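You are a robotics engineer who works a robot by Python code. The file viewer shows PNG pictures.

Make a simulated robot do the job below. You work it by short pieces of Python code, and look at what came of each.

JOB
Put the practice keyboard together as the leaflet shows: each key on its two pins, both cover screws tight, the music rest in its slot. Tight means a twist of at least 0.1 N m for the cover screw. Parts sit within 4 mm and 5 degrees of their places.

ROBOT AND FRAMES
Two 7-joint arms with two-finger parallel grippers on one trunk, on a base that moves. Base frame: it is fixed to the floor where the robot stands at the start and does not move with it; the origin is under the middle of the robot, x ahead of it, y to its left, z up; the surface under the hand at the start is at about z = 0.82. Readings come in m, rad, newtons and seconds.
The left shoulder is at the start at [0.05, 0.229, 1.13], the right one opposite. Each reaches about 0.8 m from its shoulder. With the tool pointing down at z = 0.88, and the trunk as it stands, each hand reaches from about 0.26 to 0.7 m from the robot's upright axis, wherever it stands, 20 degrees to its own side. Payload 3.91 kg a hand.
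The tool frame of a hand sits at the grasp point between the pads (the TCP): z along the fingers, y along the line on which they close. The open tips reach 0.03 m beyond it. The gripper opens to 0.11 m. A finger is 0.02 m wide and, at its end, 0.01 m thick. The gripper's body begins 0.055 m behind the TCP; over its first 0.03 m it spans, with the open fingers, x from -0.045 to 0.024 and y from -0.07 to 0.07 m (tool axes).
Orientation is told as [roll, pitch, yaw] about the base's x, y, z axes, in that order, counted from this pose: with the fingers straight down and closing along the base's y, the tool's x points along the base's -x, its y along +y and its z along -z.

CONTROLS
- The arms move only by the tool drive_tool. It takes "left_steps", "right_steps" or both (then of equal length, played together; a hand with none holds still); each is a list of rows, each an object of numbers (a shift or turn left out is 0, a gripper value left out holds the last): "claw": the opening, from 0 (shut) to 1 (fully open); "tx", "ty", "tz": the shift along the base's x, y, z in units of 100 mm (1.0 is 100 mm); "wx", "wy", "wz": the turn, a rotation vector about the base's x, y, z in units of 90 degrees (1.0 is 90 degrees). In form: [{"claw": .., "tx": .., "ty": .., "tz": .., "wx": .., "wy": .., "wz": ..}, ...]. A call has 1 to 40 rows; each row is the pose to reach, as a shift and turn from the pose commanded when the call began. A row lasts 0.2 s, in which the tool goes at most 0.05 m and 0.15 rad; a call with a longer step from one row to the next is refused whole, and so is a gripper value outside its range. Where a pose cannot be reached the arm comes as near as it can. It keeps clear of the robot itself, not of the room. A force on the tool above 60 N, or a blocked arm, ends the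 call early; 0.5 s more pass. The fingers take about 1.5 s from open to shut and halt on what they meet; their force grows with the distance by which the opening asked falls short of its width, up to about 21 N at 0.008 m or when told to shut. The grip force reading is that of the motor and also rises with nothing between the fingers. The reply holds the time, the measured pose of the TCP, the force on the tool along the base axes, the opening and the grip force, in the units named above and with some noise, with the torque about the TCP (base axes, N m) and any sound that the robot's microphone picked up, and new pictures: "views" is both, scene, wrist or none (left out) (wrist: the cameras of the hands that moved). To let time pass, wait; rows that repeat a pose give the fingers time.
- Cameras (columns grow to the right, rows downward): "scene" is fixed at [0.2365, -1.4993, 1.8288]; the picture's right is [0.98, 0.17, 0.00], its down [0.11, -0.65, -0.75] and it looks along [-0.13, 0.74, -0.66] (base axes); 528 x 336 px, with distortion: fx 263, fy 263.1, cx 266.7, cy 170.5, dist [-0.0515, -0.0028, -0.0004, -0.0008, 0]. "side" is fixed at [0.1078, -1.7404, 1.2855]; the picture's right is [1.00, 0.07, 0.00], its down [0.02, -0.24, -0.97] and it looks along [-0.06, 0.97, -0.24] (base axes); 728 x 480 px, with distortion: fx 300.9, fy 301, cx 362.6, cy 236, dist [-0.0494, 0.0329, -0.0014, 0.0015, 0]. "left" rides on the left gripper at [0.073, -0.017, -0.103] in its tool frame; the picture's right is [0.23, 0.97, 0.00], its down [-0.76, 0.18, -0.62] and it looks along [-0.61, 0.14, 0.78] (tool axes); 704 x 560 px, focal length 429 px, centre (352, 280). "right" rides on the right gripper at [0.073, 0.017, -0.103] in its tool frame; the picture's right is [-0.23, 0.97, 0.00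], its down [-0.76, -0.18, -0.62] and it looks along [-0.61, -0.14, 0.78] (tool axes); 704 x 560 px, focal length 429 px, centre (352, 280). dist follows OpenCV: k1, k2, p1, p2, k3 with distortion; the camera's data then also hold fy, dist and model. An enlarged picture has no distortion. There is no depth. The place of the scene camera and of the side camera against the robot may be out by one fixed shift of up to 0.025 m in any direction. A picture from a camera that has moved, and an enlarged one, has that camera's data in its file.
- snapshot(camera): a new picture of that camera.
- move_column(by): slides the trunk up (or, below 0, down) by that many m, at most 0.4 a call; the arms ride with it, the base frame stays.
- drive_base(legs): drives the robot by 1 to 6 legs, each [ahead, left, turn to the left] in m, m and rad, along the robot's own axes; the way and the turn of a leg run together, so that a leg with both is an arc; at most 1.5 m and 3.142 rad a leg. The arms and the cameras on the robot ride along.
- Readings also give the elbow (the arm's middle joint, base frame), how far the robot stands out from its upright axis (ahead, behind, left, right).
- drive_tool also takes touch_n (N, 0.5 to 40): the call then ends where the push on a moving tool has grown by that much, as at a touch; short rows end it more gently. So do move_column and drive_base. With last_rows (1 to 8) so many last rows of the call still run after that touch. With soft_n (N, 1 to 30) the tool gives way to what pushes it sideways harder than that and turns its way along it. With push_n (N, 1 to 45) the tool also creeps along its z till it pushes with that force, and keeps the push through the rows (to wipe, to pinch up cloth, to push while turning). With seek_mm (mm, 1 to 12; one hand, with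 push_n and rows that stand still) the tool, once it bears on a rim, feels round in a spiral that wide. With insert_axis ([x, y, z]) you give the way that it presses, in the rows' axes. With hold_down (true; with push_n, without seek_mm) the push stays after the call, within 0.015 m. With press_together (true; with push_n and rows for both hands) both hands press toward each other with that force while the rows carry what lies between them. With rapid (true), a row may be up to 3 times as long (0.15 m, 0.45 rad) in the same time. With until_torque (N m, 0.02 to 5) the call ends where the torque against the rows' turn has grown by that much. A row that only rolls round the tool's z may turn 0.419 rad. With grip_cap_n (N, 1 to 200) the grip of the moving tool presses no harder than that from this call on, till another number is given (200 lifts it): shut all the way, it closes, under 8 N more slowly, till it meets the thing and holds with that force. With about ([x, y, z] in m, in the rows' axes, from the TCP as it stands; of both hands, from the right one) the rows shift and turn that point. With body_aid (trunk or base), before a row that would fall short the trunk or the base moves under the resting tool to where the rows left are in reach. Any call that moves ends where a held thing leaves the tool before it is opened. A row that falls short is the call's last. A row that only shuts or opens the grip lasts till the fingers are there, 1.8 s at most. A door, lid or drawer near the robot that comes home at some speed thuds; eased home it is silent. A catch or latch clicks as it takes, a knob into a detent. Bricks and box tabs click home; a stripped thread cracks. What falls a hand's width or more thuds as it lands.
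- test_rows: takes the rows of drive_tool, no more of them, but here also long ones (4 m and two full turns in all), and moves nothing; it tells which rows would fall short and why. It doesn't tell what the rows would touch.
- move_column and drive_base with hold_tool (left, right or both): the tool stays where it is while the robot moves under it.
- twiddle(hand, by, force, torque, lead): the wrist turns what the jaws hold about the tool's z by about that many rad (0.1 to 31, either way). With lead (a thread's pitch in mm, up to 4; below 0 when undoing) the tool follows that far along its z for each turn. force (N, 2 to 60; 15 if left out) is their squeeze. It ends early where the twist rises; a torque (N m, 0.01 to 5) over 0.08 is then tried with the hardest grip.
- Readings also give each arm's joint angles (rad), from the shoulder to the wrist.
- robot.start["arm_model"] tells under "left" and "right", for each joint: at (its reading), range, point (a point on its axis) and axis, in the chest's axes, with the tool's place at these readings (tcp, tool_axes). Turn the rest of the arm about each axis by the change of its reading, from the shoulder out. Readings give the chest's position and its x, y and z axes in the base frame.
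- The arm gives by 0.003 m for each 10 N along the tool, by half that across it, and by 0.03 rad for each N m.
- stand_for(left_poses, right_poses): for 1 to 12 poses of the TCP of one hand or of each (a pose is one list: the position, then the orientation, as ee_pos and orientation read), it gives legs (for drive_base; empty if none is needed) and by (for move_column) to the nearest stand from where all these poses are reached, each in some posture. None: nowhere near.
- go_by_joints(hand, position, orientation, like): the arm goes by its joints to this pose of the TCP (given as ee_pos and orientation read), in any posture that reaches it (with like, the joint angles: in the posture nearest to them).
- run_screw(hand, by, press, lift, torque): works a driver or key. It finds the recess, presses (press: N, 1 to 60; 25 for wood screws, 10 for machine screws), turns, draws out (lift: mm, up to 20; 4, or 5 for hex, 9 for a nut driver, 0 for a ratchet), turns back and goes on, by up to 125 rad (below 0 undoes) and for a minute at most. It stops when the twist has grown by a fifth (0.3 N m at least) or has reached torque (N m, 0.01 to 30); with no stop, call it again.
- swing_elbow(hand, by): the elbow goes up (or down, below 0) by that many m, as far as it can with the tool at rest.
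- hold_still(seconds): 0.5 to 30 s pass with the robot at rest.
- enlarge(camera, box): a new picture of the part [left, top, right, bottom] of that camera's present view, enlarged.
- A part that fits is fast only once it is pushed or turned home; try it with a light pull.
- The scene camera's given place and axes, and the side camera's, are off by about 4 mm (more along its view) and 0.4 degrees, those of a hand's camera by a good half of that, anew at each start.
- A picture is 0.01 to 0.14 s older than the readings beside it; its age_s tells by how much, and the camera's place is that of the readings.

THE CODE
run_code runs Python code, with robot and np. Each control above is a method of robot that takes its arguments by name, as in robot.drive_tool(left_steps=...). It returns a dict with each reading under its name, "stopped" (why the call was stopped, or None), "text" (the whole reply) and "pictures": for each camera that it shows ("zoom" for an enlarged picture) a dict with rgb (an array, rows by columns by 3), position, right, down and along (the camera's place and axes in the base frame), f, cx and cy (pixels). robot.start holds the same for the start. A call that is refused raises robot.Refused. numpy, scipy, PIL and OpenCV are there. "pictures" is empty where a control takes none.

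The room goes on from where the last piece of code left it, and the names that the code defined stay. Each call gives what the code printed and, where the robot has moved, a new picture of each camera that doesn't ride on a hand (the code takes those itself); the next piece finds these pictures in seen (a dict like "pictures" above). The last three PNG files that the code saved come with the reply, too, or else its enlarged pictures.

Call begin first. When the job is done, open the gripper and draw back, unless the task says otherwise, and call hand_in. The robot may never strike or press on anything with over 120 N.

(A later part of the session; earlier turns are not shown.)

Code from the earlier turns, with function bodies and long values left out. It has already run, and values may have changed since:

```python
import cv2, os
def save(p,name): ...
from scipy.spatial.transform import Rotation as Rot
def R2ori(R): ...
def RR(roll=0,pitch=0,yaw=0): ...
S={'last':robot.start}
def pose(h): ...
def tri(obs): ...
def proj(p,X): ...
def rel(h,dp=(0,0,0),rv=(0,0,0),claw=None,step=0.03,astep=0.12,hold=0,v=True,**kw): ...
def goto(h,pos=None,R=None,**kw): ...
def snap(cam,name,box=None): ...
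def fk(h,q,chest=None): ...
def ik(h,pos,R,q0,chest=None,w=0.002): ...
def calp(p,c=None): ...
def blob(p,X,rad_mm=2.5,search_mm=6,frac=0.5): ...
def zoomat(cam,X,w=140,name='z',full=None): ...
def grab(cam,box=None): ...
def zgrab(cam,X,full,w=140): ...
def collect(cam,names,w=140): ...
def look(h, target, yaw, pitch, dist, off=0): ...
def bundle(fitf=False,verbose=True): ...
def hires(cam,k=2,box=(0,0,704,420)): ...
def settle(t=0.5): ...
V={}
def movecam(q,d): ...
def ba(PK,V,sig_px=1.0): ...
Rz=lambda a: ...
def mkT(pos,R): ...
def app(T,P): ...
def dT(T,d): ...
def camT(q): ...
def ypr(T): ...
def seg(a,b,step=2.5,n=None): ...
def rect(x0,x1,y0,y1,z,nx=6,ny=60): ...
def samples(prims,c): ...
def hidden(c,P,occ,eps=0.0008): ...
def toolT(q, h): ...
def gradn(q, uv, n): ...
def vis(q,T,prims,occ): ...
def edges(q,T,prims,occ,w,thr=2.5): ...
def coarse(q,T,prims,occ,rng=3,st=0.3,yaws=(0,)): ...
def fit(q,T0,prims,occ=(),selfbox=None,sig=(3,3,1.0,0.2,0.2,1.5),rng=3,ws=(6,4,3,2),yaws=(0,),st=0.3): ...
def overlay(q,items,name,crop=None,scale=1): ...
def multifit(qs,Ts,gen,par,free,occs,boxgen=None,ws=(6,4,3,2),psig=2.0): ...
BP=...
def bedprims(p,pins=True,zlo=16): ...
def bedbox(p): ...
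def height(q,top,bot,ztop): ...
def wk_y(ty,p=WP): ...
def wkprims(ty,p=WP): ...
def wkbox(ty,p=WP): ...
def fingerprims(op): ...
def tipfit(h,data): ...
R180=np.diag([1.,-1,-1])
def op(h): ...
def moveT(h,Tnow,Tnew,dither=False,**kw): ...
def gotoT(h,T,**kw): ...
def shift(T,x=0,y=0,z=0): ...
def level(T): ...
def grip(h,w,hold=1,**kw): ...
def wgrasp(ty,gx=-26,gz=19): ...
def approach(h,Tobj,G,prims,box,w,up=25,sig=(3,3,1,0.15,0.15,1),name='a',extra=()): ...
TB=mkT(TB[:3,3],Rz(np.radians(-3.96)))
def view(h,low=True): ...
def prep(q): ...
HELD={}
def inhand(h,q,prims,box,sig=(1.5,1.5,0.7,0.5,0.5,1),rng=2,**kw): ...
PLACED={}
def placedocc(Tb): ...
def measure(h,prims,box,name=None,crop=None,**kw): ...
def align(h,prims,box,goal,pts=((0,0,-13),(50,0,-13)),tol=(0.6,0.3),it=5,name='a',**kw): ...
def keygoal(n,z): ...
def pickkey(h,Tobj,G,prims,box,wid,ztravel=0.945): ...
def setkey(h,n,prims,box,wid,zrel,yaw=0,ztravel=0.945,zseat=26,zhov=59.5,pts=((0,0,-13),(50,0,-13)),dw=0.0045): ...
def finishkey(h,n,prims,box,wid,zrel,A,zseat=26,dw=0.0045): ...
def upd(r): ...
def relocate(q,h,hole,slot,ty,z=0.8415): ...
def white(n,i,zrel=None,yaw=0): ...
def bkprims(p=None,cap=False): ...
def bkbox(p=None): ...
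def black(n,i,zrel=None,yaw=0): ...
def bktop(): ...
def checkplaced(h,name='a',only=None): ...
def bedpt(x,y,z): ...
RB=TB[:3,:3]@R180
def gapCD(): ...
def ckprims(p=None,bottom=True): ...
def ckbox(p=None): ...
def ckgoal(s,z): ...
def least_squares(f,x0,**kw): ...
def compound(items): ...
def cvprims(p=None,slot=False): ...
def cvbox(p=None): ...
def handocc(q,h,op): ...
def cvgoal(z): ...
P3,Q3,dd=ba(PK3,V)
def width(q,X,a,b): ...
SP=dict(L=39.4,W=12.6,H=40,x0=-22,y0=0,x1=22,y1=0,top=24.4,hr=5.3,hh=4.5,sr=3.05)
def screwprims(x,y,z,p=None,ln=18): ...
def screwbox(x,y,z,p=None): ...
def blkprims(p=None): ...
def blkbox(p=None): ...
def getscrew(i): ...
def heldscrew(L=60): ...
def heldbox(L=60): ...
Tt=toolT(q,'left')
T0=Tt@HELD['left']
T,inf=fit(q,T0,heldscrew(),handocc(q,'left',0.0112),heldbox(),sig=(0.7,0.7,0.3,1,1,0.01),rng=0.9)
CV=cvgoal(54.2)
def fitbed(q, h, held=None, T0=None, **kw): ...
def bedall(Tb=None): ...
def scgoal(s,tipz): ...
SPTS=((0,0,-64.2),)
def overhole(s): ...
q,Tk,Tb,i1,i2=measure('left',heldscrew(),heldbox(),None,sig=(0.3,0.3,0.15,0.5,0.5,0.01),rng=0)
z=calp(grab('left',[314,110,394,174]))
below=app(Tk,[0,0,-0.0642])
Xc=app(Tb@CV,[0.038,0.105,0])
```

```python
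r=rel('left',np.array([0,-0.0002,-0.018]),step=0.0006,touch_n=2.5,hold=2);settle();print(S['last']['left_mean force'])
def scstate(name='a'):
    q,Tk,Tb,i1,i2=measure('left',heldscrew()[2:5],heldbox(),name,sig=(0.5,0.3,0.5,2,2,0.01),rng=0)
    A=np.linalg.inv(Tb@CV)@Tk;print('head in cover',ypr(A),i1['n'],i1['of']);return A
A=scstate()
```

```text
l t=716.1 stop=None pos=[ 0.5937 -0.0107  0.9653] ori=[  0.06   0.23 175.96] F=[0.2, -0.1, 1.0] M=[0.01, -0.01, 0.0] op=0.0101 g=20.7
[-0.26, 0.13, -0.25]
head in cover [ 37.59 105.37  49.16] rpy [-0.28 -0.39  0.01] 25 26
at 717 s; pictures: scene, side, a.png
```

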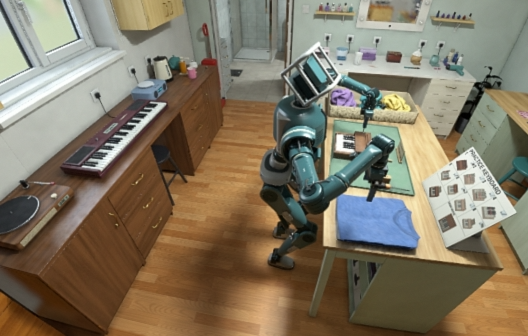

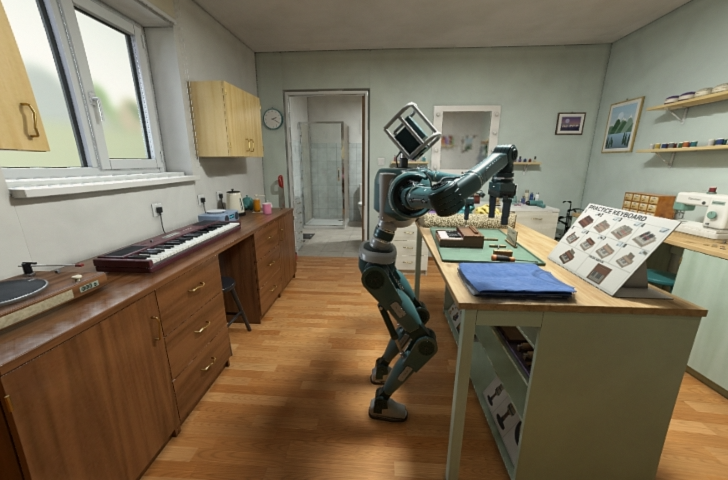

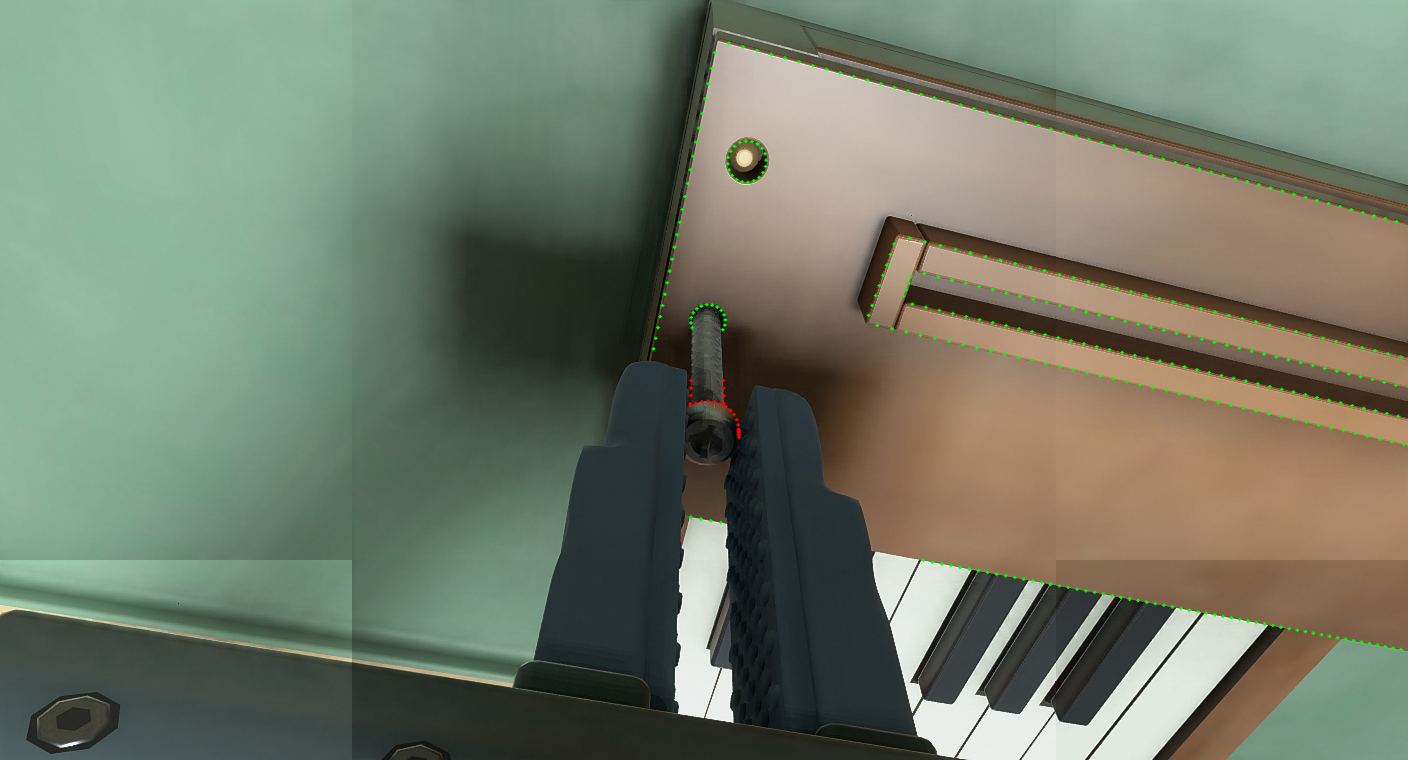

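```python
r=rel('left',(0,0,0.016-A[2,3]),step=0.0012,touch_n=3,hold=1);print(r['stopped'])
if r['stopped'] is None:
    r=rel('left',(0,0,-0.007),step=0.0004,touch_n=2.5,hold=2)
settle();print(S['last']['left_mean force']);A=scstate()
```

```text
l t=722.6 stop=None pos=[ 0.5934 -0.0113  0.9341] ori=[  0.06   0.23 175.96] F=[0.4, -1.1, -0.4] M=[0.0, 0.01, 0.0] op=0.0101 g=20.6
None
   >> stopped in row 10 (left hand): the force on the tool changed by as much as was asked; the commanded pose now lies on the row's line, as far along as the tool got
l t=725.2 stop=stopped in row 10 (left hand): the force on the tool changed by as much as was asked; the commanded pose now lies on the row's line, as far along as the tool got pos=[ 0.5911 -0.011   0.9302] ori=[  0.06   0.23 175.96] F=[0.5, 0.7, -0.6] M=[0.03, 0.01, 0.01] op=0.0101 g=21.0
[0.0, 1.29, -0.19]
Traceback (most recent call last):
  File "code80", line 5, in <module>
    settle();print(S['last']['left_mean force']);A=scstate()
                                                   ~~~~~~~^^
  File "code79", line 4, in scstate
    q,Tk,Tb,i1,i2=measure('left',heldscrew()[2:5],heldbox(),name,sig=(0.5,0.3,0.5,2,2,0.01),rng=0)
                  ~~~~~~~^^^^^^^^^^^^^^^^^^^^^^^^^^^^^^^^^^^^^^^^^^^^^^^^^^^^^^^^^^^^^^^^^^^^^^^^^
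AssertionError: ({'n': 8, 'of': 24, 'med': 1.98, 'sd': array([0.28, 0.25, 0.45, 1.34, 1.94, 0.01])}, {'n': 226, 'of': 268, 'med': 0.22, 'sd': array([0.18, 0.21, 0.16, 0.13, 0.11, 0.07])})
at 726 s; pictures: scene, side, 1966_zoom.png, 1967_zoom.png, 1968_zoom.png
```

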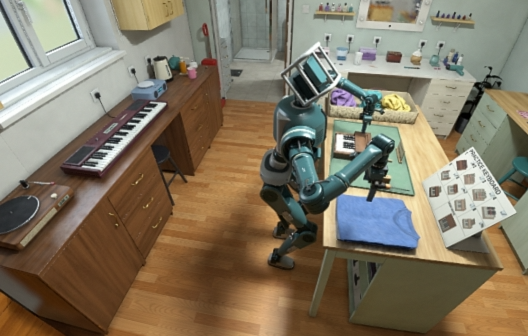

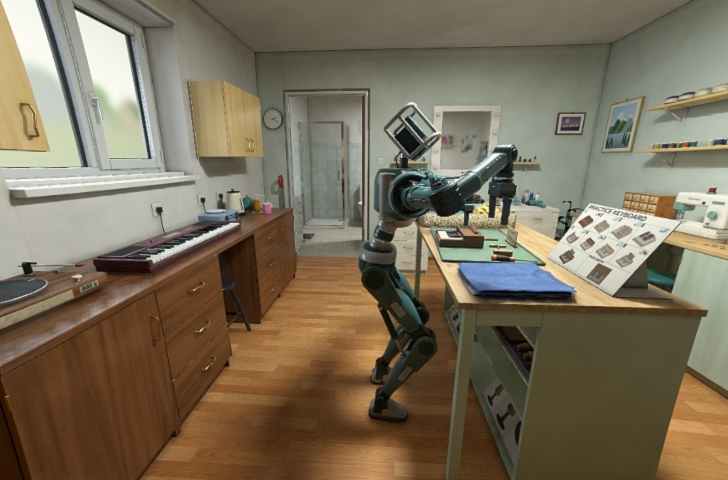

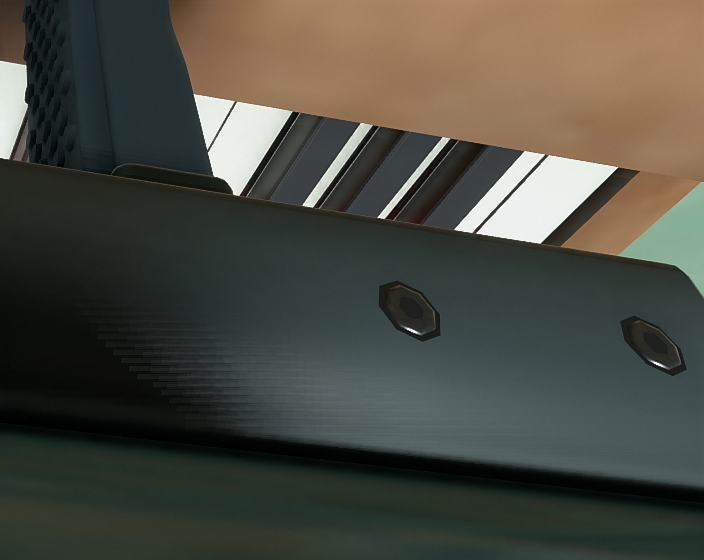

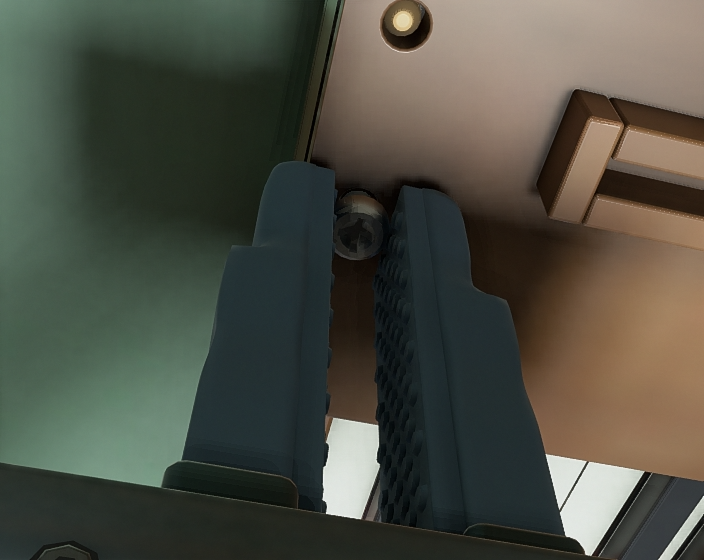

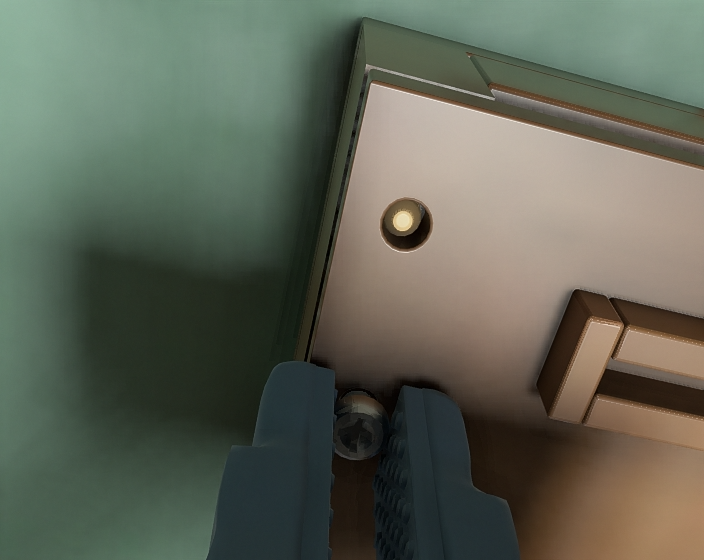

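```python
def headprims(ln=6): return [('cyl',0,0,-4.2-ln,-5,2.97),('ell',(0,0,-4.2),5.3,5.3,32),('cyl',0,0,-4.2,-1.5,5.3),('ell',(0,0,-1.3),5.2,5.2,32)]
q=view('left');Tb,inf,oc=fitbed(q,'left');print('tool in cover',ypr(np.linalg.inv(Tb@CV)@toolT(q,'left')))
grip('left',0.02,hold=3);settle()
z=calp(grab('left',[295,160,412,253]));save(z,'a.png')
def headz(h,s,name='b'):
    q=view(h);Tb,inf,oc=fitbed(q,h);X=app(Tb@CV,[0.038,s*0.105,0.006])
    z=calp(zgrab(h,X,q0full(h),100));best=None
    for zz in np.arange(3.5,16,0.25):
        T=Tb@CV@mkT([0.038,s*0.105,zz/1000],np.eye(3));P,uv,t,n,ok,I=vis(z,T,headprims(max(1.5,zz-4.4)),handocc(z,h,op(h))+[(T,screwbox(0,0,0))])
        sc=max(np.minimum(np.linalg.norm(gradn(z,(uv[ok]+[du,0])[:,None],n[ok]),axis=2),6).mean() for du in range(-8,9,2))
        if best is None or sc>best[0]: best=(sc,zz,T)
    overlay(z,[(best[2],headprims(max(1.5,best[1]-4.4)),[(best[2],screwbox(0,0,0))],(255,0,0))],name);print('head top over cover',best[1],'bed',ypr(Tb));return best[1]
def q0full(h): return grab(h)
rel('left',(0,0,0.025),step=0.006,hold=1,v=False)
goto('left',bedpt(38-25,105,125),TB[:3,:3]@Rot.from_euler('y',20,degrees=True).as_matrix()@R180,claw=0.5,hold=2);settle()
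headz('left',1)
```

```text
tool in cover [ 37.21 105.61  32.89] rpy [-179.87   -0.42    0.12]
l t=726.9 stop=None pos=[ 0.5934 -0.0118  0.9308] ori=[ -0.06   0.06 176.07] F=[-1.0, -1.2, 0.0] M=[-0.01, 0.0, 0.01] op=0.0201 g=0.1
l t=729.7 stop=None pos=[ 0.5687 -0.0077  0.9679] ori=[  0.4  -19.88 175.96] F=[0.2, -0.2, -0.7] M=[-0.02, 0.04, -0.04] op=0.055 g=0.1
head top over cover 8.5 bed [ 548.25 -110.54  843.75] rpy [ 0.    0.05 -4.3 ]
at 730 s; pictures: scene, side, a.png, b.png
```

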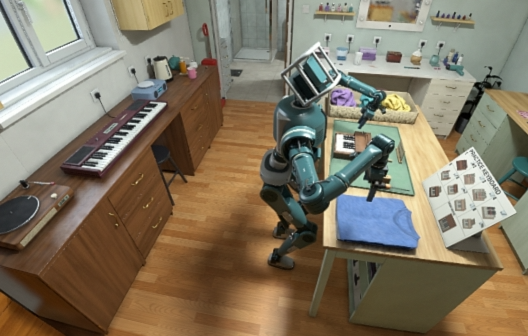

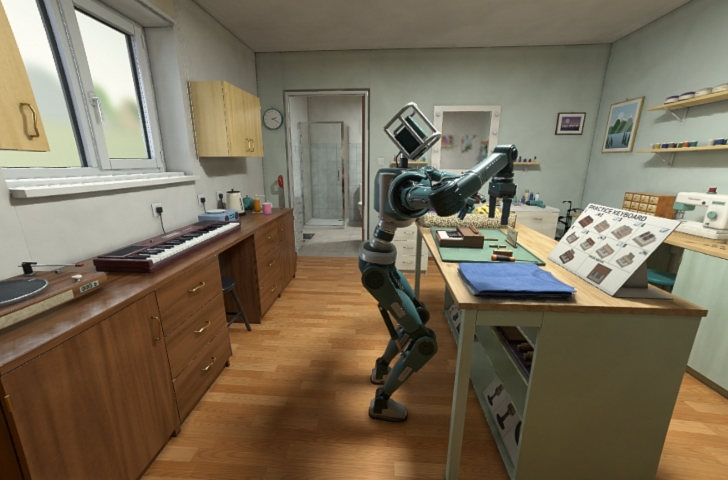

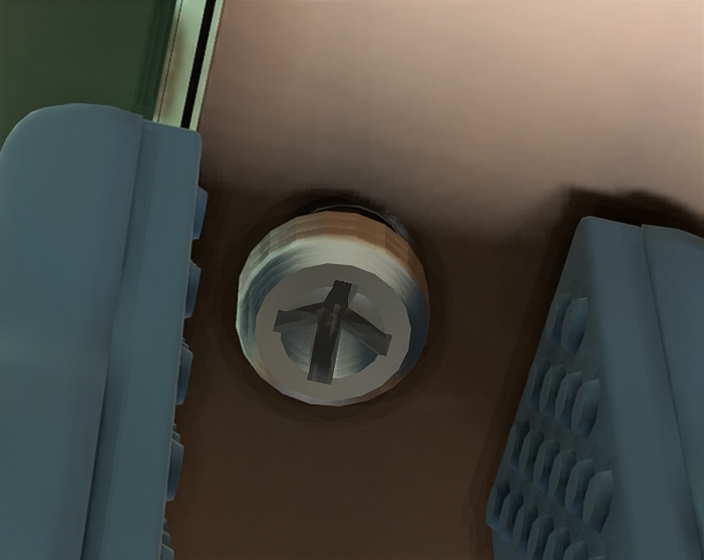

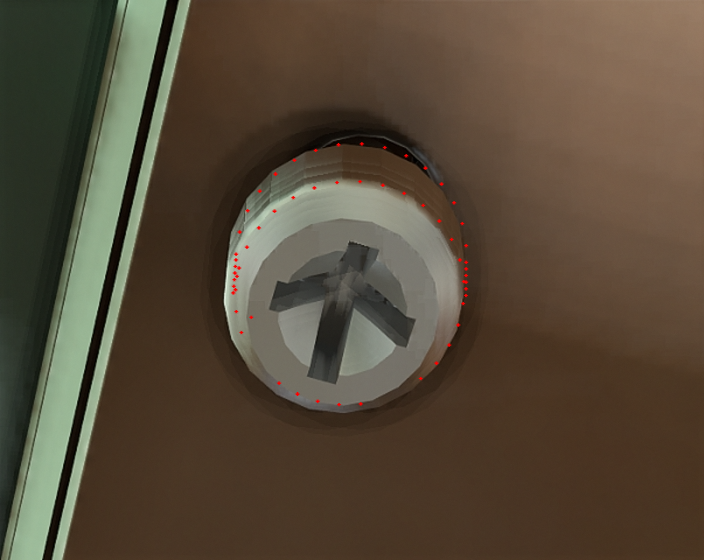

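```python
goto('left',[0.60,-0.05,1.015],RB,v=False)
q=getscrew(0)
Tt=toolT(q,'left');T,inf=fit(q,Tt@HELD['left'],heldscrew(),handocc(q,'left',0.0112),heldbox(),sig=(0.7,0.7,0.3,1,1,0.01),rng=0.9);print(inf,ypr(np.linalg.inv(Tt@HELD['left'])@T))
assert inf['n']>0.8*inf['of']
HELD['left']=np.linalg.inv(Tt)@T
p=pose('left')[0];goto('left',[p[0],p[1],1.015],v=False)
A,E=overhole(-1)
def tipzoom(s):
    q,Tk,Tb,i1,i2=measure('left',heldscrew(),heldbox(),None,sig=(0.3,0.3,0.15,0.5,0.5,0.01),rng=0)
    z=calp(grab('left',[314,110,394,174]))
    below=app(Tk,[0,0,-0.0642]);Xc=app(Tb@CV,[0.038,s*0.105,0]);below[2]=Xc[2]
    overlay(z,[(mkT(below,np.eye(3)),[('ell',(0,0,0),3,3,40)],[],(255,0,0)),(mkT(Xc,np.eye(3)),[('ell',(0,0,0),3.62,3.62,40)],[],(0,255,0))],'a')
tipzoom(-1);os.remove('b.png')
```

```text
l t=735.3 stop=None pos=[ 0.6485 -0.3752  0.94  ] ori=[  0.11   0.11 176.13] F=[0.6, 0.1, -0.1] M=[0.01, -0.04, -0.05] op=0.026 g=0.1
obj [ 670.42 -378.93  868.15] rpy [-0.01  0.03 -3.9 ] {'n': 131, 'of': 131, 'med': 0.28, 'sd': array([0.28, 0.09, 0.56, 0.14, 0.14, 0.13])}
l t=737.4 stop=None pos=[ 0.6512 -0.3798  0.9157] ori=[  0.11   0.   176.13] F=[0.4, -0.1, 0.3] M=[0.04, 0.01, 0.01] op=0.026 g=0.1
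obj [ 671.36 -379.03  868.08] rpy [-0.01  0.02 -4.03] {'n': 120, 'of': 124, 'med': 0.26, 'sd': array([0.1 , 0.05, 0.27, 0.14, 0.14, 0.12])}
tool in obj [-21.22  -0.53  46.14] rpy [ 0.01  0.04 -0.05] want [-21.8   0.   45.5]
[ 0.5836 -0.5261  0.6351]
l t=739.1 stop=None pos=[ 0.6511 -0.3797  0.916 ] ori=[ -0.11   0.4  176.13] F=[0.5, -1.0, 1.3] M=[-0.01, -0.02, 0.01] op=0.01 g=21.1
l t=742.7 stop=None pos=[ 0.6504 -0.3793  0.9606] ori=[ -0.11   0.52 176.13] F=[-0.5, -1.2, -0.3] M=[0.02, 0.0, -0.02] op=0.01 g=20.6
l t=744.0 stop=None pos=[ 0.6507 -0.3792  1.0001] ori=[ -0.11   0.52 176.13] F=[-0.1, 0.8, -0.7] M=[0.0, 0.0, -0.04] op=0.01 g=21.2
{'n': 59, 'of': 65, 'med': 0.36, 'sd': array([0.21, 0.14, 0.29, 0.19, 0.22, 0.01])} [ 0.19 -0.51 -0.02] rpy [0.28 0.55 0.  ]
l t=748.5 stop=None pos=[ 0.5794 -0.2187  0.9851] ori=[  0.11   0.4  176.01] F=[0.9, -0.5, 0.3] M=[-0.03, -0.01, 0.0] op=0.01 g=20.3
0 err [[-0.63, 1.43, -0.21]] rot [ 0.21 -0.02  0.29] fit 58 61 238 288 sd [0.28 0.22 0.32] bed [ 548.7 -111.   842.9]
1 err [[0.64, 0.52, -0.38]] rot [0.05 0.06 0.35] fit 57 61 240 288 sd [0.28 0.22 0.31] bed [ 549.3 -111.9  841.7]
2 err [[0.47, 0.47, -0.17]] rot [ 0.16  0.05 -0.18] fit 58 61 246 87 sd [0.28 0.21 0.31] bed [ 549.4 -110.5  841.5]
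3 err [[0.01, 0.24, 0.31]] rot [ 0.14  0.03 -0.18] fit 58 61 246 85 sd [0.28 0.21 0.31] bed [ 549.4 -110.6  841.5]
at 753 s; pictures: scene, side, a.png
```

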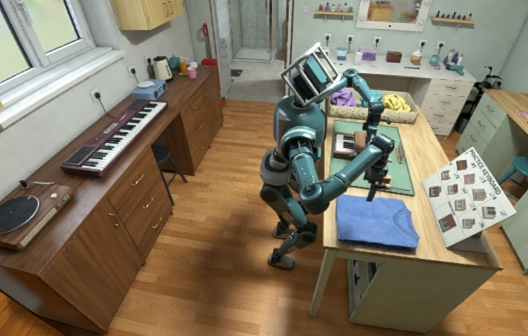

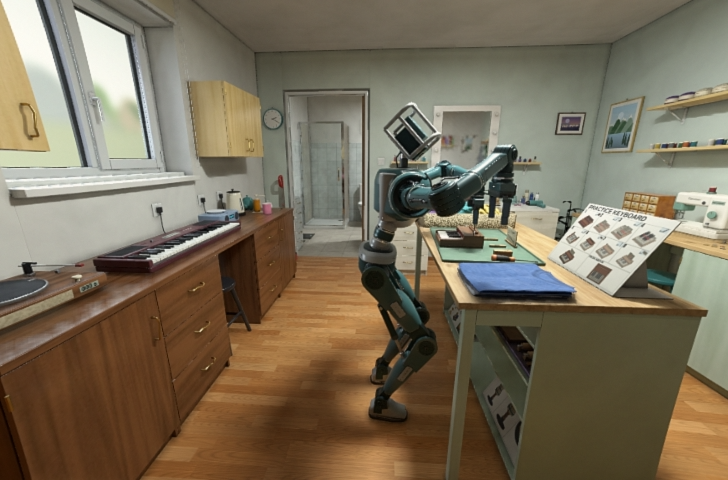

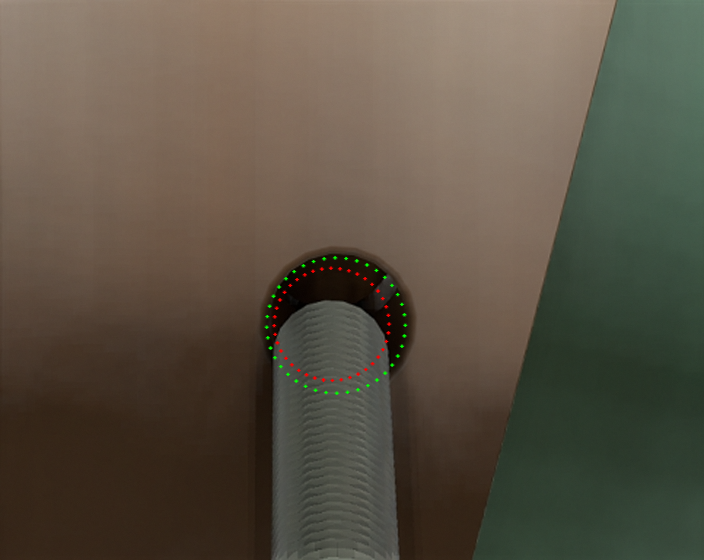

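```python
r=rel('left',np.array([0,-0.0003,-0.018]),step=0.0006,touch_n=2.5,hold=2);settle();print(S['last']['left_mean force'])
assert r['stopped'] is None
A=scstate()
r=rel('left',(0,0,0.016-A[2,3]),step=0.0012,touch_n=3,hold=1);print(r['stopped'])
if r['stopped'] is None:
    r=rel('left',(0,0,-0.004),step=0.0004,touch_n=2.5,hold=2)
settle();print(S['last']['left_mean force'])
q=view('left');Tb,inf,oc=fitbed(q,'left');A=np.linalg.inv(Tb@CV)@toolT(q,'left');print('tool in cover',ypr(A))
assert A[2,3]<0.04
grip('left',0.02,hold=3);settle()
rel('left',(0,0,0.025),step=0.006,hold=1,v=False)
goto('left',bedpt(38+10,-105,120),TB[:3,:3]@Rot.from_euler('y',20,degrees=True).as_matrix()@R180,claw=0.5,hold=2);settle()
headz('left',-1);os.remove('a.png')
```

```text
l t=760.0 stop=None pos=[ 0.5806 -0.2213  0.9679] ori=[  0.23   0.46 175.5 ] F=[0.1, -0.5, -0.5] M=[-0.02, -0.01, -0.02] op=0.01 g=20.7
[0.03, -0.01, 0.07]
head in cover [  37.83 -105.58   50.5 ] rpy [-0.21 -0.19 -0.22] 23 24
l t=766.7 stop=None pos=[ 0.5792 -0.2211  0.932 ] ori=[  0.29   0.23 175.5 ] F=[0.0, -0.3, 0.4] M=[0.0, 0.04, -0.01] op=0.01 g=20.7
None
   >> stopped in row 12 (left hand): the force on the tool changed by as much as was asked; the commanded pose now lies on the row's line, as far along as the tool got
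l t=769.6 stop=stopped in row 12 (left hand): the force on the tool changed by as much as was asked; the commanded pose now lies on the row's line, as far along as the tool got pos=[ 0.5803 -0.2207  0.9285] ori=[  0.11   0.63 175.44] F=[0.4, 0.2, -0.1] M=[0.04, 0.0, -0.04] op=0.0099 g=20.5
[0.42, 0.47, 0.21]
tool in cover [  39.1  -104.08   31.92] rpy [179.96  -0.89  -0.11]
l t=771.4 stop=None pos=[ 0.5803 -0.2207  0.9285] ori=[  0.11   0.63 175.44] F=[-0.1, 0.2, 0.0] M=[-0.02, -0.02, -0.01] op=0.02 g=0.1
l t=774.4 stop=None pos=[ 0.5903 -0.2191  0.9618] ori=[  0.34 -20.11 175.84] F=[0.3, -0.7, 1.2] M=[0.01, 0.0, -0.01] op=0.0549 g=0.1
head top over cover 7.75 bed [ 549.34 -111.39  842.19] rpy [-0.14 -0.11 -4.27]
at 775 s; pictures: scene, side, b.png
```

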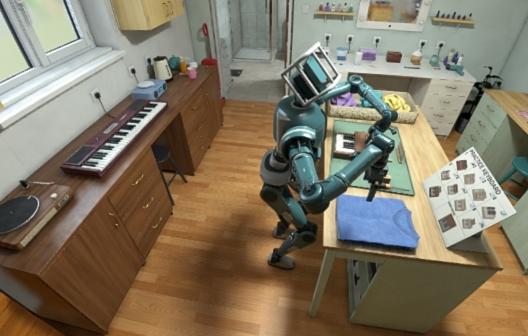

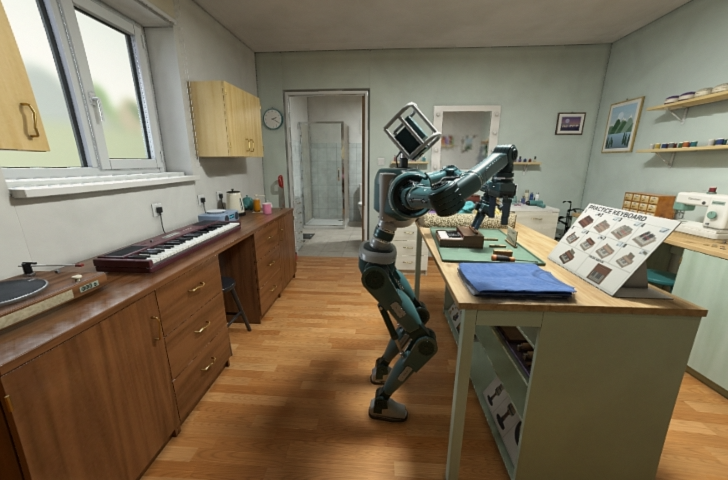

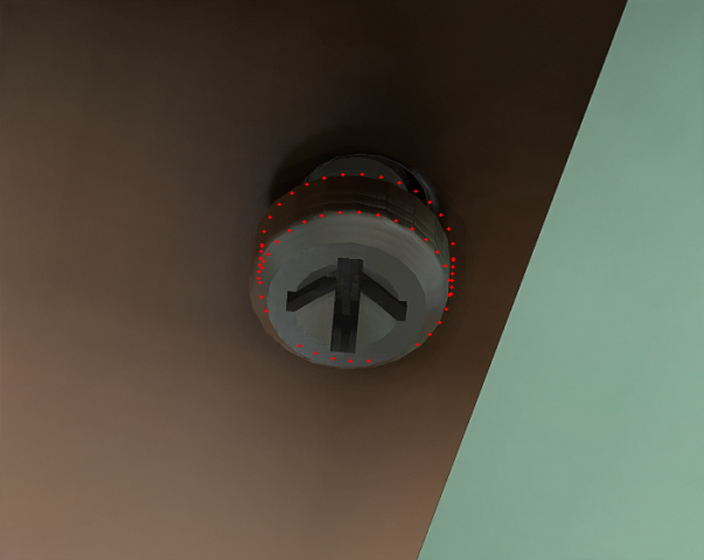

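```python
goto('left',[0.56,-0.12,1.06],RR(0,0,176),v=False)
def Rhand(phi):  # right tool: x up, z level at phi degrees from +x
    z=np.array([np.cos(np.radians(phi)),np.sin(np.radians(phi)),0]);x=np.array([0,0,1.]);return np.stack([x,np.cross(z,x),z],1)
qr=np.array(S['last']['right_joint angles']);ql=np.array(S['last']['left_joint angles'])
def path(h,q0,wps,n=6):
    q=q0.copy();P0,R0_,_=fk(h,q)
    for P,R in wps:
        rv=Rot.from_matrix(R@R0_.T).as_rotvec();mm=9;em=0
        for k in range(1,n+1):
            q,e,m=ik(h,P0+(np.array(P)-P0)*k/n,Rot.from_rotvec(rv*k/n).as_matrix()@R0_,q,w=0.002);mm=min(mm,m);em=max(em,e)
        P0,R0_=np.array(P),R;pts=fk(h,q)[2];print('  ',P,q.round(2),'err',round(em,4),'margin',round(mm,2),'elbow',pts[3].round(2),'wrist',pts[5].round(2))
    return q
for phi,H in [(90,(0.55,-0.42,0.97)),(60,(0.58,-0.40,0.97)),(45,(0.60,-0.40,0.98))]:
    print(phi)
    path('right',qr,[((0.72,-0.43,1.0),RR(0,0,-4)),((0.72,-0.43,0.86),RR(0,0,-4)),((0.70,-0.43,1.0),RR(0,0,-4)),((0.62,-0.45,1.0),RR(0,0,phi-180)),(H,Rhand(phi))])
for yaw in (0,90,180):
    for P in [(0.58,-0.39,1.06),(0.58,-0.39,1.13),(0.58,-0.22,1.08),(0.594,-0.01,1.08)]:
        q,e,m=ik('left',np.array(P),RR(0,0,yaw),ql,w=0.0005);print(yaw,P,q.round(2),round(e,4),round(m,2))
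```

```text
90
   (0.72, -0.43, 1.0) [ 1.68  0.28 -1.58  1.19 -1.48  1.63 -2.16] err 0.0 margin 0.12 elbow [ 0.52 -0.66  1.17] wrist [ 0.72 -0.43  1.19]
   (0.72, -0.43, 0.86) [ 1.46  0.26 -1.68  1.16 -1.61  1.4  -2.16] err 0.0 margin 0.41 elbow [ 0.52 -0.65  1.1 ] wrist [ 0.72 -0.43  1.05]
   (0.7, -0.43, 1.0) [ 1.69  0.32 -1.58  1.31 -1.47  1.63 -2.08] err 0.0 margin 0.38 elbow [ 0.52 -0.67  1.17] wrist [ 0.7  -0.43  1.19]
   (0.62, -0.45, 1.0) [ 1.74  0.51 -1.62  1.73 -1.42  1.58 -0.36] err 0.0 margin 0.38 elbow [ 0.5  -0.72  1.18] wrist [ 0.62 -0.45  1.19]
   (0.55, -0.42, 0.97) [ 0.59  0.92 -0.93  1.97 -0.58  0.71 -1.55] err 0.0 margin 0.49 elbow [ 0.34 -0.83  0.98] wrist [ 0.55 -0.61  0.97]
60
   (0.72, -0.43, 1.0) [ 1.68  0.28 -1.58  1.19 -1.48  1.63 -2.16] err 0.0 margin 0.12 elbow [ 0.52 -0.66  1.17] wrist [ 0.72 -0.43  1.19]
   (0.72, -0.43, 0.86) [ 1.46  0.26 -1.68  1.16 -1.61  1.4  -2.16] err 0.0 margin 0.41 elbow [ 0.52 -0.65  1.1 ] wrist [ 0.72 -0.43  1.05]
   (0.7, -0.43, 1.0) [ 1.69  0.32 -1.58  1.31 -1.47  1.63 -2.08] err 0.0 margin 0.38 elbow [ 0.52 -0.67  1.17] wrist [ 0.7  -0.43  1.19]
   (0.62, -0.45, 1.0) [ 1.76  0.51 -1.65  1.73 -1.4   1.57  0.16] err 0.0 margin 0.39 elbow [ 0.5  -0.72  1.19] wrist [ 0.62 -0.45  1.19]
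   (0.58, -0.4, 0.97) [ 0.5   0.9  -0.99  2.2  -2.66  0.08  0.42] err 0.0 margin 0.2 elbow [ 0.33 -0.82  0.96] wrist [ 0.49 -0.56  0.97]
45
   (0.72, -0.43, 1.0) [ 1.68  0.28 -1.58  1.19 -1.48  1.63 -2.16] err 0.0 margin 0.12 elbow [ 0.52 -0.66  1.17] wrist [ 0.72 -0.43  1.19]
   (0.72, -0.43, 0.86) [ 1.46  0.26 -1.68  1.16 -1.61  1.4  -2.16] err 0.0 margin 0.41 elbow [ 0.52 -0.65  1.1 ] wrist [ 0.72 -0.43  1.05]
   (0.7, -0.43, 1.0) [ 1.69  0.32 -1.58  1.31 -1.47  1.63 -2.08] err 0.0 margin 0.38 elbow [ 0.52 -0.67  1.17] wrist [ 0.7  -0.43  1.19]
   (0.62, -0.45, 1.0) [ 1.77  0.51 -1.66  1.73 -1.39  1.56  0.42] err 0.0 margin 0.39 elbow [ 0.5  -0.72  1.19] wrist [ 0.62 -0.45  1.19]
   (0.6, -0.4, 0.98) [ 0.19  0.6  -0.64  2.26 -2.86  0.41  0.34] err 0.0001 margin 0.0 elbow [ 0.29 -0.75  0.88] wrist [ 0.47 -0.53  0.98]
0 (0.58, -0.39, 1.06) [ 1.84  0.17 -1.53  1.58 -1.3   1.65 -1.72] 0.0 0.35
0 (0.58, -0.39, 1.13) [ 1.93  0.14 -1.43  1.47 -1.23  1.79 -1.75] 0.0 0.22
0 (0.58, -0.22, 1.08) [ 1.88  0.69 -1.52  1.87 -1.26  1.74 -1.93] 0.0 0.27
0 (0.594, -0.01, 1.08) [ 2.02  1.16 -1.7   1.78 -1.34  1.81 -2.51] 0.0 0.2
90 (0.58, -0.39, 1.06) [ 1.91  0.17 -1.61  1.58 -1.24  1.59 -0.17] 0.0 0.42
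90 (0.58, -0.39, 1.13) [ 2.01  0.15 -1.53  1.47 -1.15  1.71 -0.22] 0.0 0.29
90 (0.58, -0.22, 1.08) [ 1.97  0.69 -1.63  1.87 -1.21  1.67 -0.38] 0.0 0.34
90 (0.594, -0.01, 1.08) [ 2.07  1.16 -1.77  1.78 -1.32  1.79 -0.95] 0.0 0.22
180 (0.58, -0.39, 1.06) [ 2.02  0.16 -1.74  1.58 -1.13  1.49  1.36] 0.0 0.52
180 (0.58, -0.39, 1.13) [ 2.13  0.15 -1.68  1.47 -1.02  1.61  1.3 ] 0.0 0.4
180 (0.58, -0.22, 1.08) [ 2.09  0.67 -1.78  1.87 -1.15  1.58  1.15] 0.0 0.43
180 (0.594, -0.01, 1.08) [ 2.13  1.15 -1.84  1.78 -1.3   1.76  0.62] 0.0 0.25
at 776 s; pictures: scene, side
```

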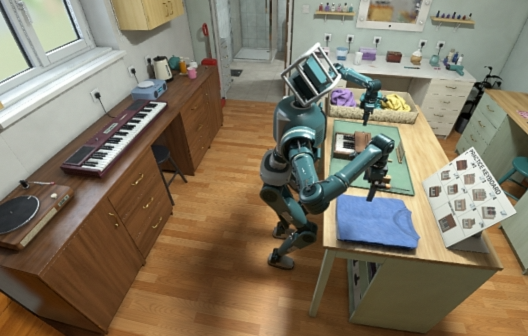

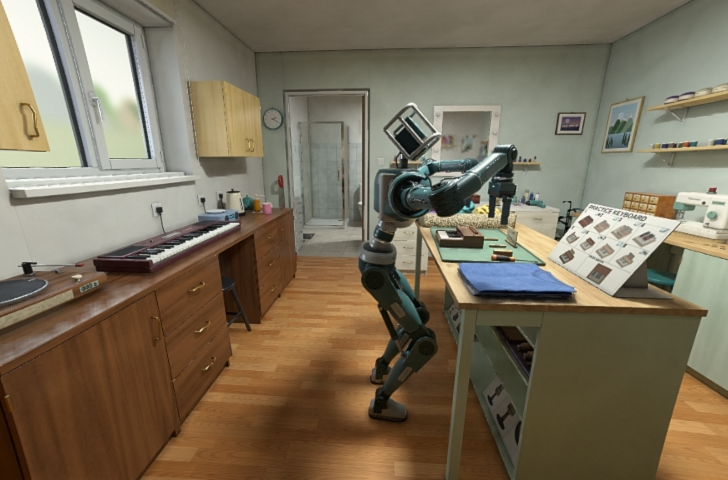

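```python
DP=dict(L=101,r=3.0)
def drprims(p=None):
    p=p or DP
    return [('cyl',0,0,z,z+14,p['r']) for z in range(6,90,16)]
def drT(tip,base):
    z=np.array(base)-np.array(tip);z/=np.linalg.norm(z);y=np.cross(z,[0,0,1.]) if abs(z[2])<0.9 else np.cross(z,[1.,0,0]);y/=np.linalg.norm(y);return mkT(tip,np.stack([np.cross(y,z),y,z],1))
TD=drT([0.8089,-0.4376,0.833],P3['ds'])
goto('right',[0.62,-0.50,1.05],RR(0,0,-4),claw=0.02/0.11,v=False)
goto('right',[0.72,-0.43,0.95],RR(0,0,-4),hold=2);settle()
q=view('right');V['d1']=q
overlay(q,[(TD,drprims(),[],(255,0,0))],'a')
print(S['last']['right_joint angles'],S['last']['right_elbow'])
```

```text
r t=780.3 stop=None pos=[ 0.7202 -0.4305  0.9476] ori=[ 0.23 -0.17 -3.84] F=[0.3, -0.3, 1.3] M=[0.0, -0.01, -0.01] op=0.0198 g=0.1
[1.592, 0.293, -1.611, 1.218, -1.539, 1.539, -2.149] [0.522, -0.659, 1.1436]
at 781 s; pictures: scene, side, a.png
```

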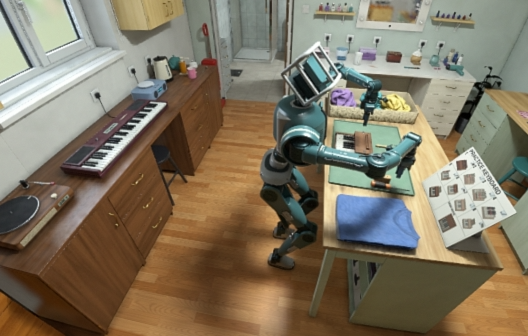

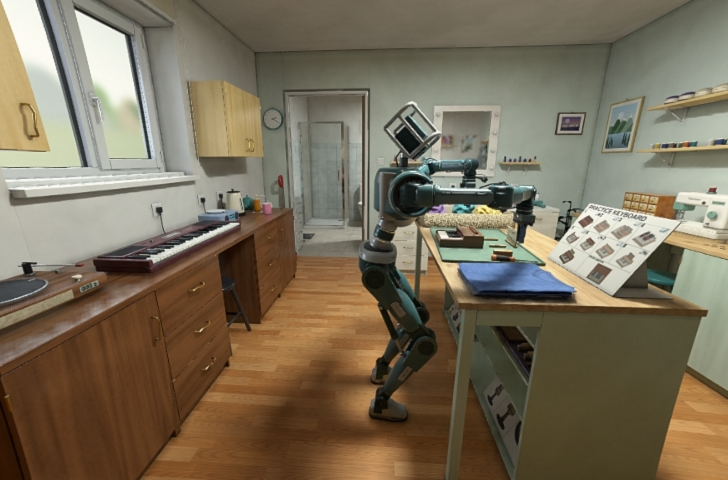

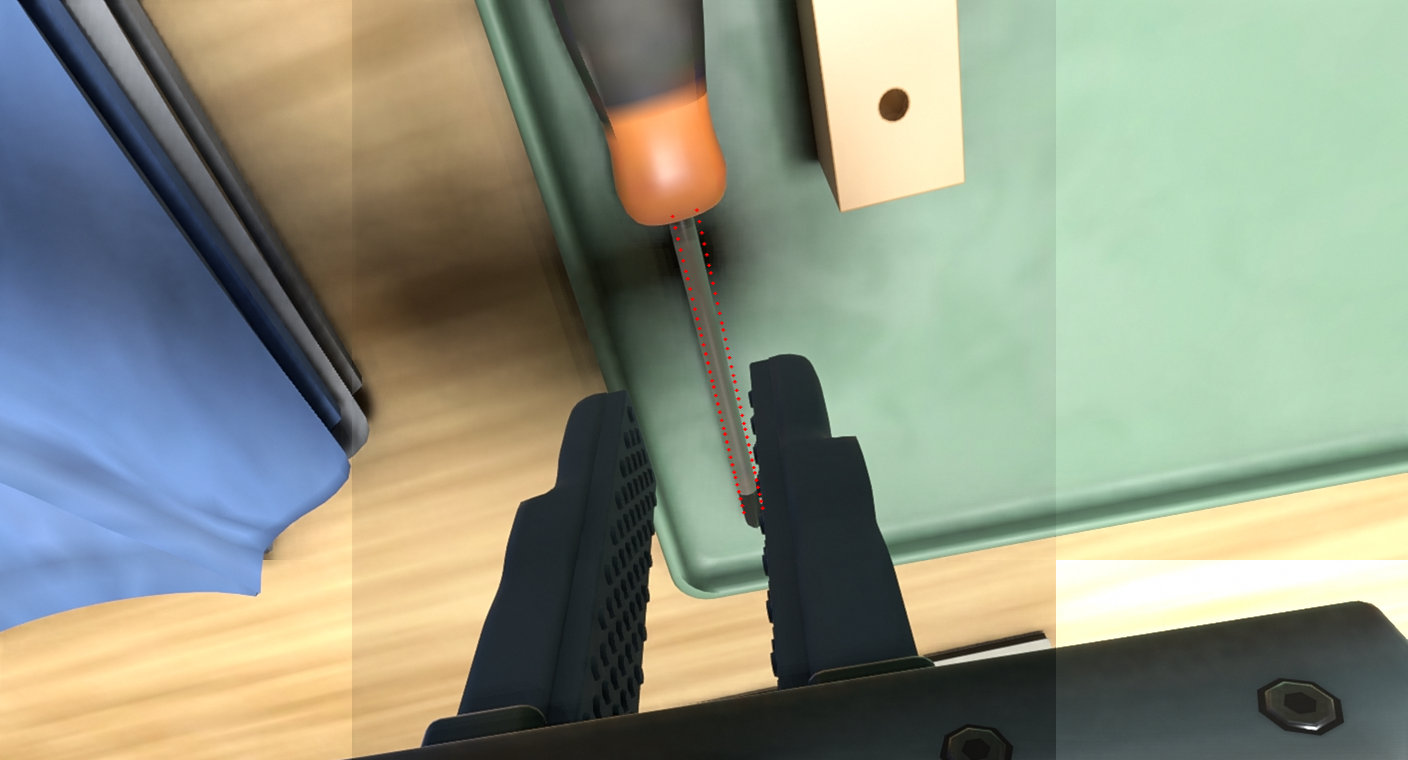

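```python
tip,e=tri([(q,752.5,527.5),(Q3['t2'],1153.5,361.5)]);print(tip,e)
TD=drT([0.8097,-0.4385,0.8312],P3['ds']);print(ypr(TD),np.linalg.norm(P3['ds']-TD[:3,3]),TD[:3,:3])
TD0=TD.copy()
zax=TD[:3,2];up=np.array([0,0,1.])-zax*zax[2];up/=np.linalg.norm(up)
RG=np.stack([zax,np.cross(-up,zax),-up],1);print(np.degrees(R2ori(RG)))
Pax=app(TD,[0,0,0.089]);print(Pax)
goto('right',Pax+up*0.04,RG,step=0.012,touch_n=4,hold=2);settle()
q=view('right');Tt=toolT(q,'right')
T,inf=fit(q,TD,drprims(),handocc(q,'right',0.02),None,sig=(0.3,3,0.3,1,0.1,0.01),rng=0,ws=(14,8,4,2));print(ypr(np.linalg.inv(Tt)@T),inf,app(np.linalg.inv(Tt)@T,[0,0,0.089]))
overlay(q,[(T,drprims(),handocc(q,'right',0.02),(255,0,0))],'a')
```

```text
[ 0.8101 -0.4393  0.8318] [0.00026729473032555037, 0.0002672947303256574]
[ 809.7 -438.5  831.2] rpy [ -0.   -85.39  -5.12] 0.10358117666724014 [[ 0.0801  0.0893 -0.9928]
 [-0.0072  0.996   0.089 ]
 [ 0.9968 -0.      0.0804]]
[ 0.      4.6129 -5.1222]
[ 0.7213 -0.4306  0.8384]
r t=784.1 stop=None pos=[ 0.7255 -0.4304  0.8805] ori=[-0.23  4.18 -5.5 ] F=[-0.1, 0.0, 0.4] M=[0.02, 0.0, -0.01] op=0.0198 g=0.1
[-88.61   0.62  42.13] rpy [-158.99   89.69 -160.35] {'n': 52, 'of': 59, 'med': 0.45, 'sd': array([0.3 , 0.2 , 0.3 , 0.16, 0.1 , 0.01])} [ 0.0004 -0.0015  0.0417]
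at 785 s; pictures: scene, side, a.png
```

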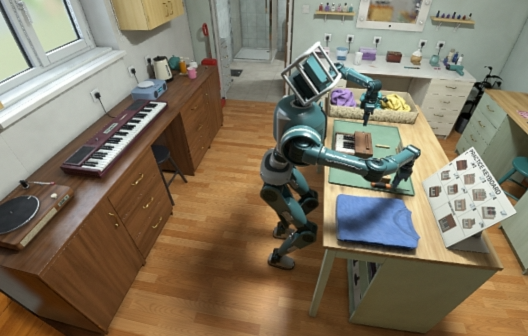

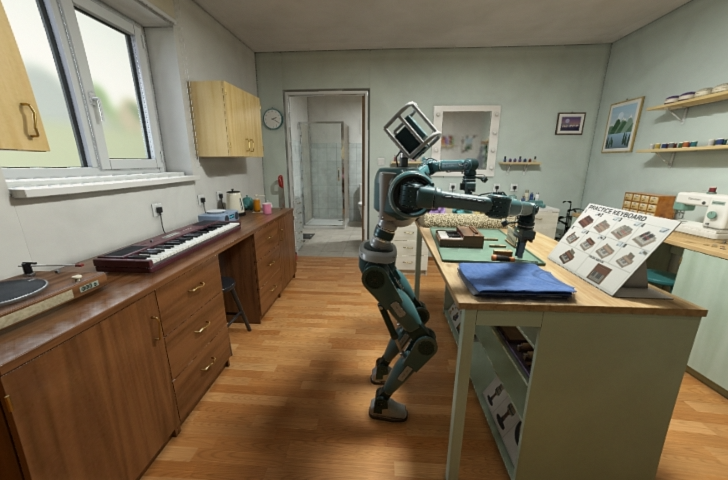

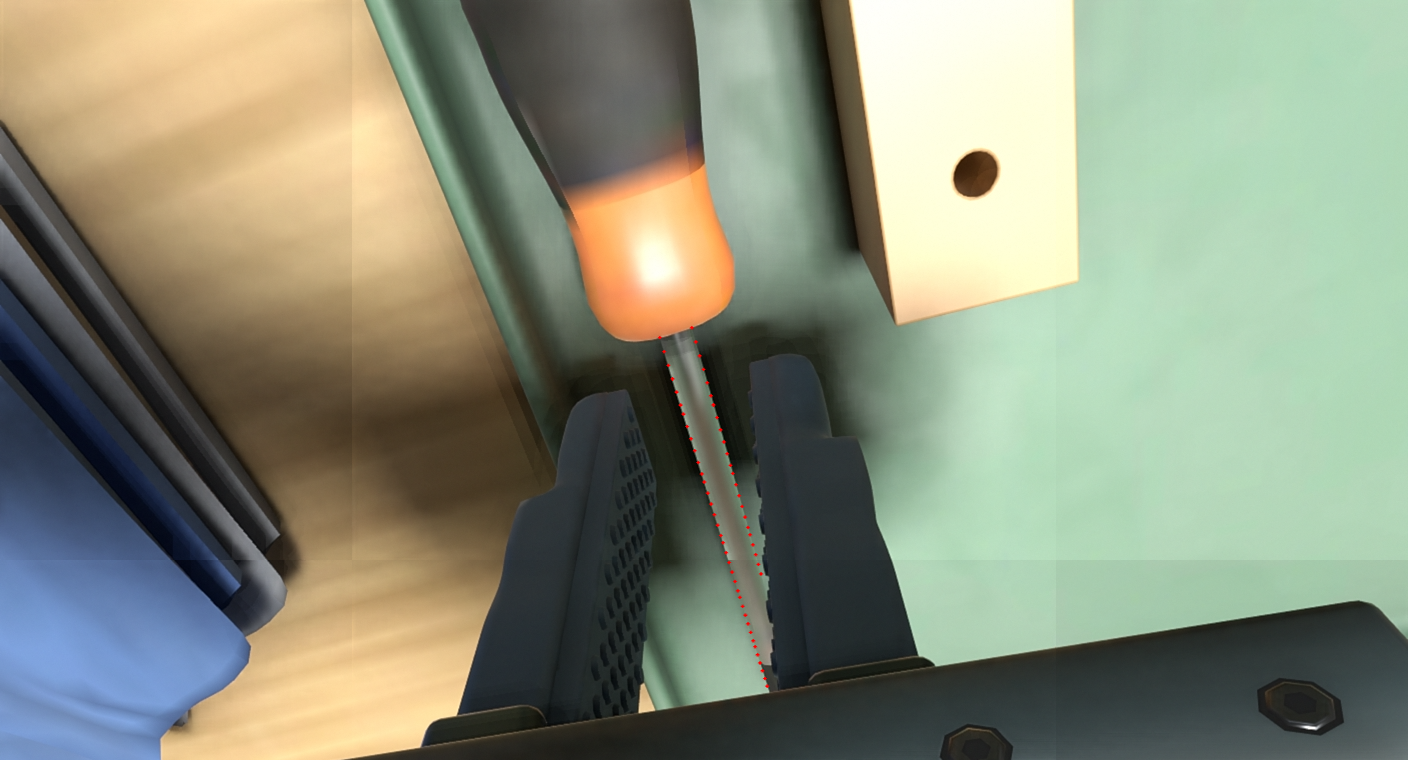

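```python
p,R=pose('right')
rel('right',R[:,1]*-0.0015+R[:,2]*0.009,(0,0,np.radians(1.2)),claw=0.016/0.11,step=0.004,hold=3)
r=rel('right',R[:,2]*0.0115,step=0.001,touch_n=3,hold=2);settle()
GRASP_R=pose('right');print(GRASP_R)
r=grip('right',0,hold=2)
r=rel('right',(0,0,0.012),step=0.003,hold=2);settle();print(S['last']['right_mean force'],S['last']['right_moment'])
q=view('right');save(q,'a.png')
```

```text
r t=785.9 stop=None pos=[ 0.7244 -0.4326  0.8709] ori=[-0.17  4.24 -4.13] F=[-0.4, 0.4, 0.7] M=[0.0, 0.02, 0.02] op=0.0157 g=0.1
r t=788.9 stop=None pos=[ 0.7235 -0.4323  0.8594] ori=[-0.17  4.24 -4.13] F=[-0.4, -0.6, 0.1] M=[0.03, -0.01, -0.01] op=0.0157 g=0.1
(array([ 0.7235, -0.4323,  0.8595]), array([[-0.9947,  0.0717, -0.074 ],
       [ 0.0717,  0.9974,  0.0023],
       [ 0.0739, -0.003 , -0.9973]]))
r t=790.6 stop=None pos=[ 0.7236 -0.4324  0.8596] ori=[-0.17  4.24 -4.13] F=[0.5, 0.1, -0.4] M=[0.02, 0.0, -0.01] op=0.005 g=21.4
r t=791.9 stop=None pos=[ 0.723  -0.4319  0.8721] ori=[-0.17  4.24 -4.13] F=[0.1, 0.1, -1.1] M=[-0.01, -0.02, -0.01] op=0.005 g=21.5
[-0.23, -0.31, -0.58] [0.01, 0.0, -0.01]
at 792 s; pictures: scene, side, a.png
```

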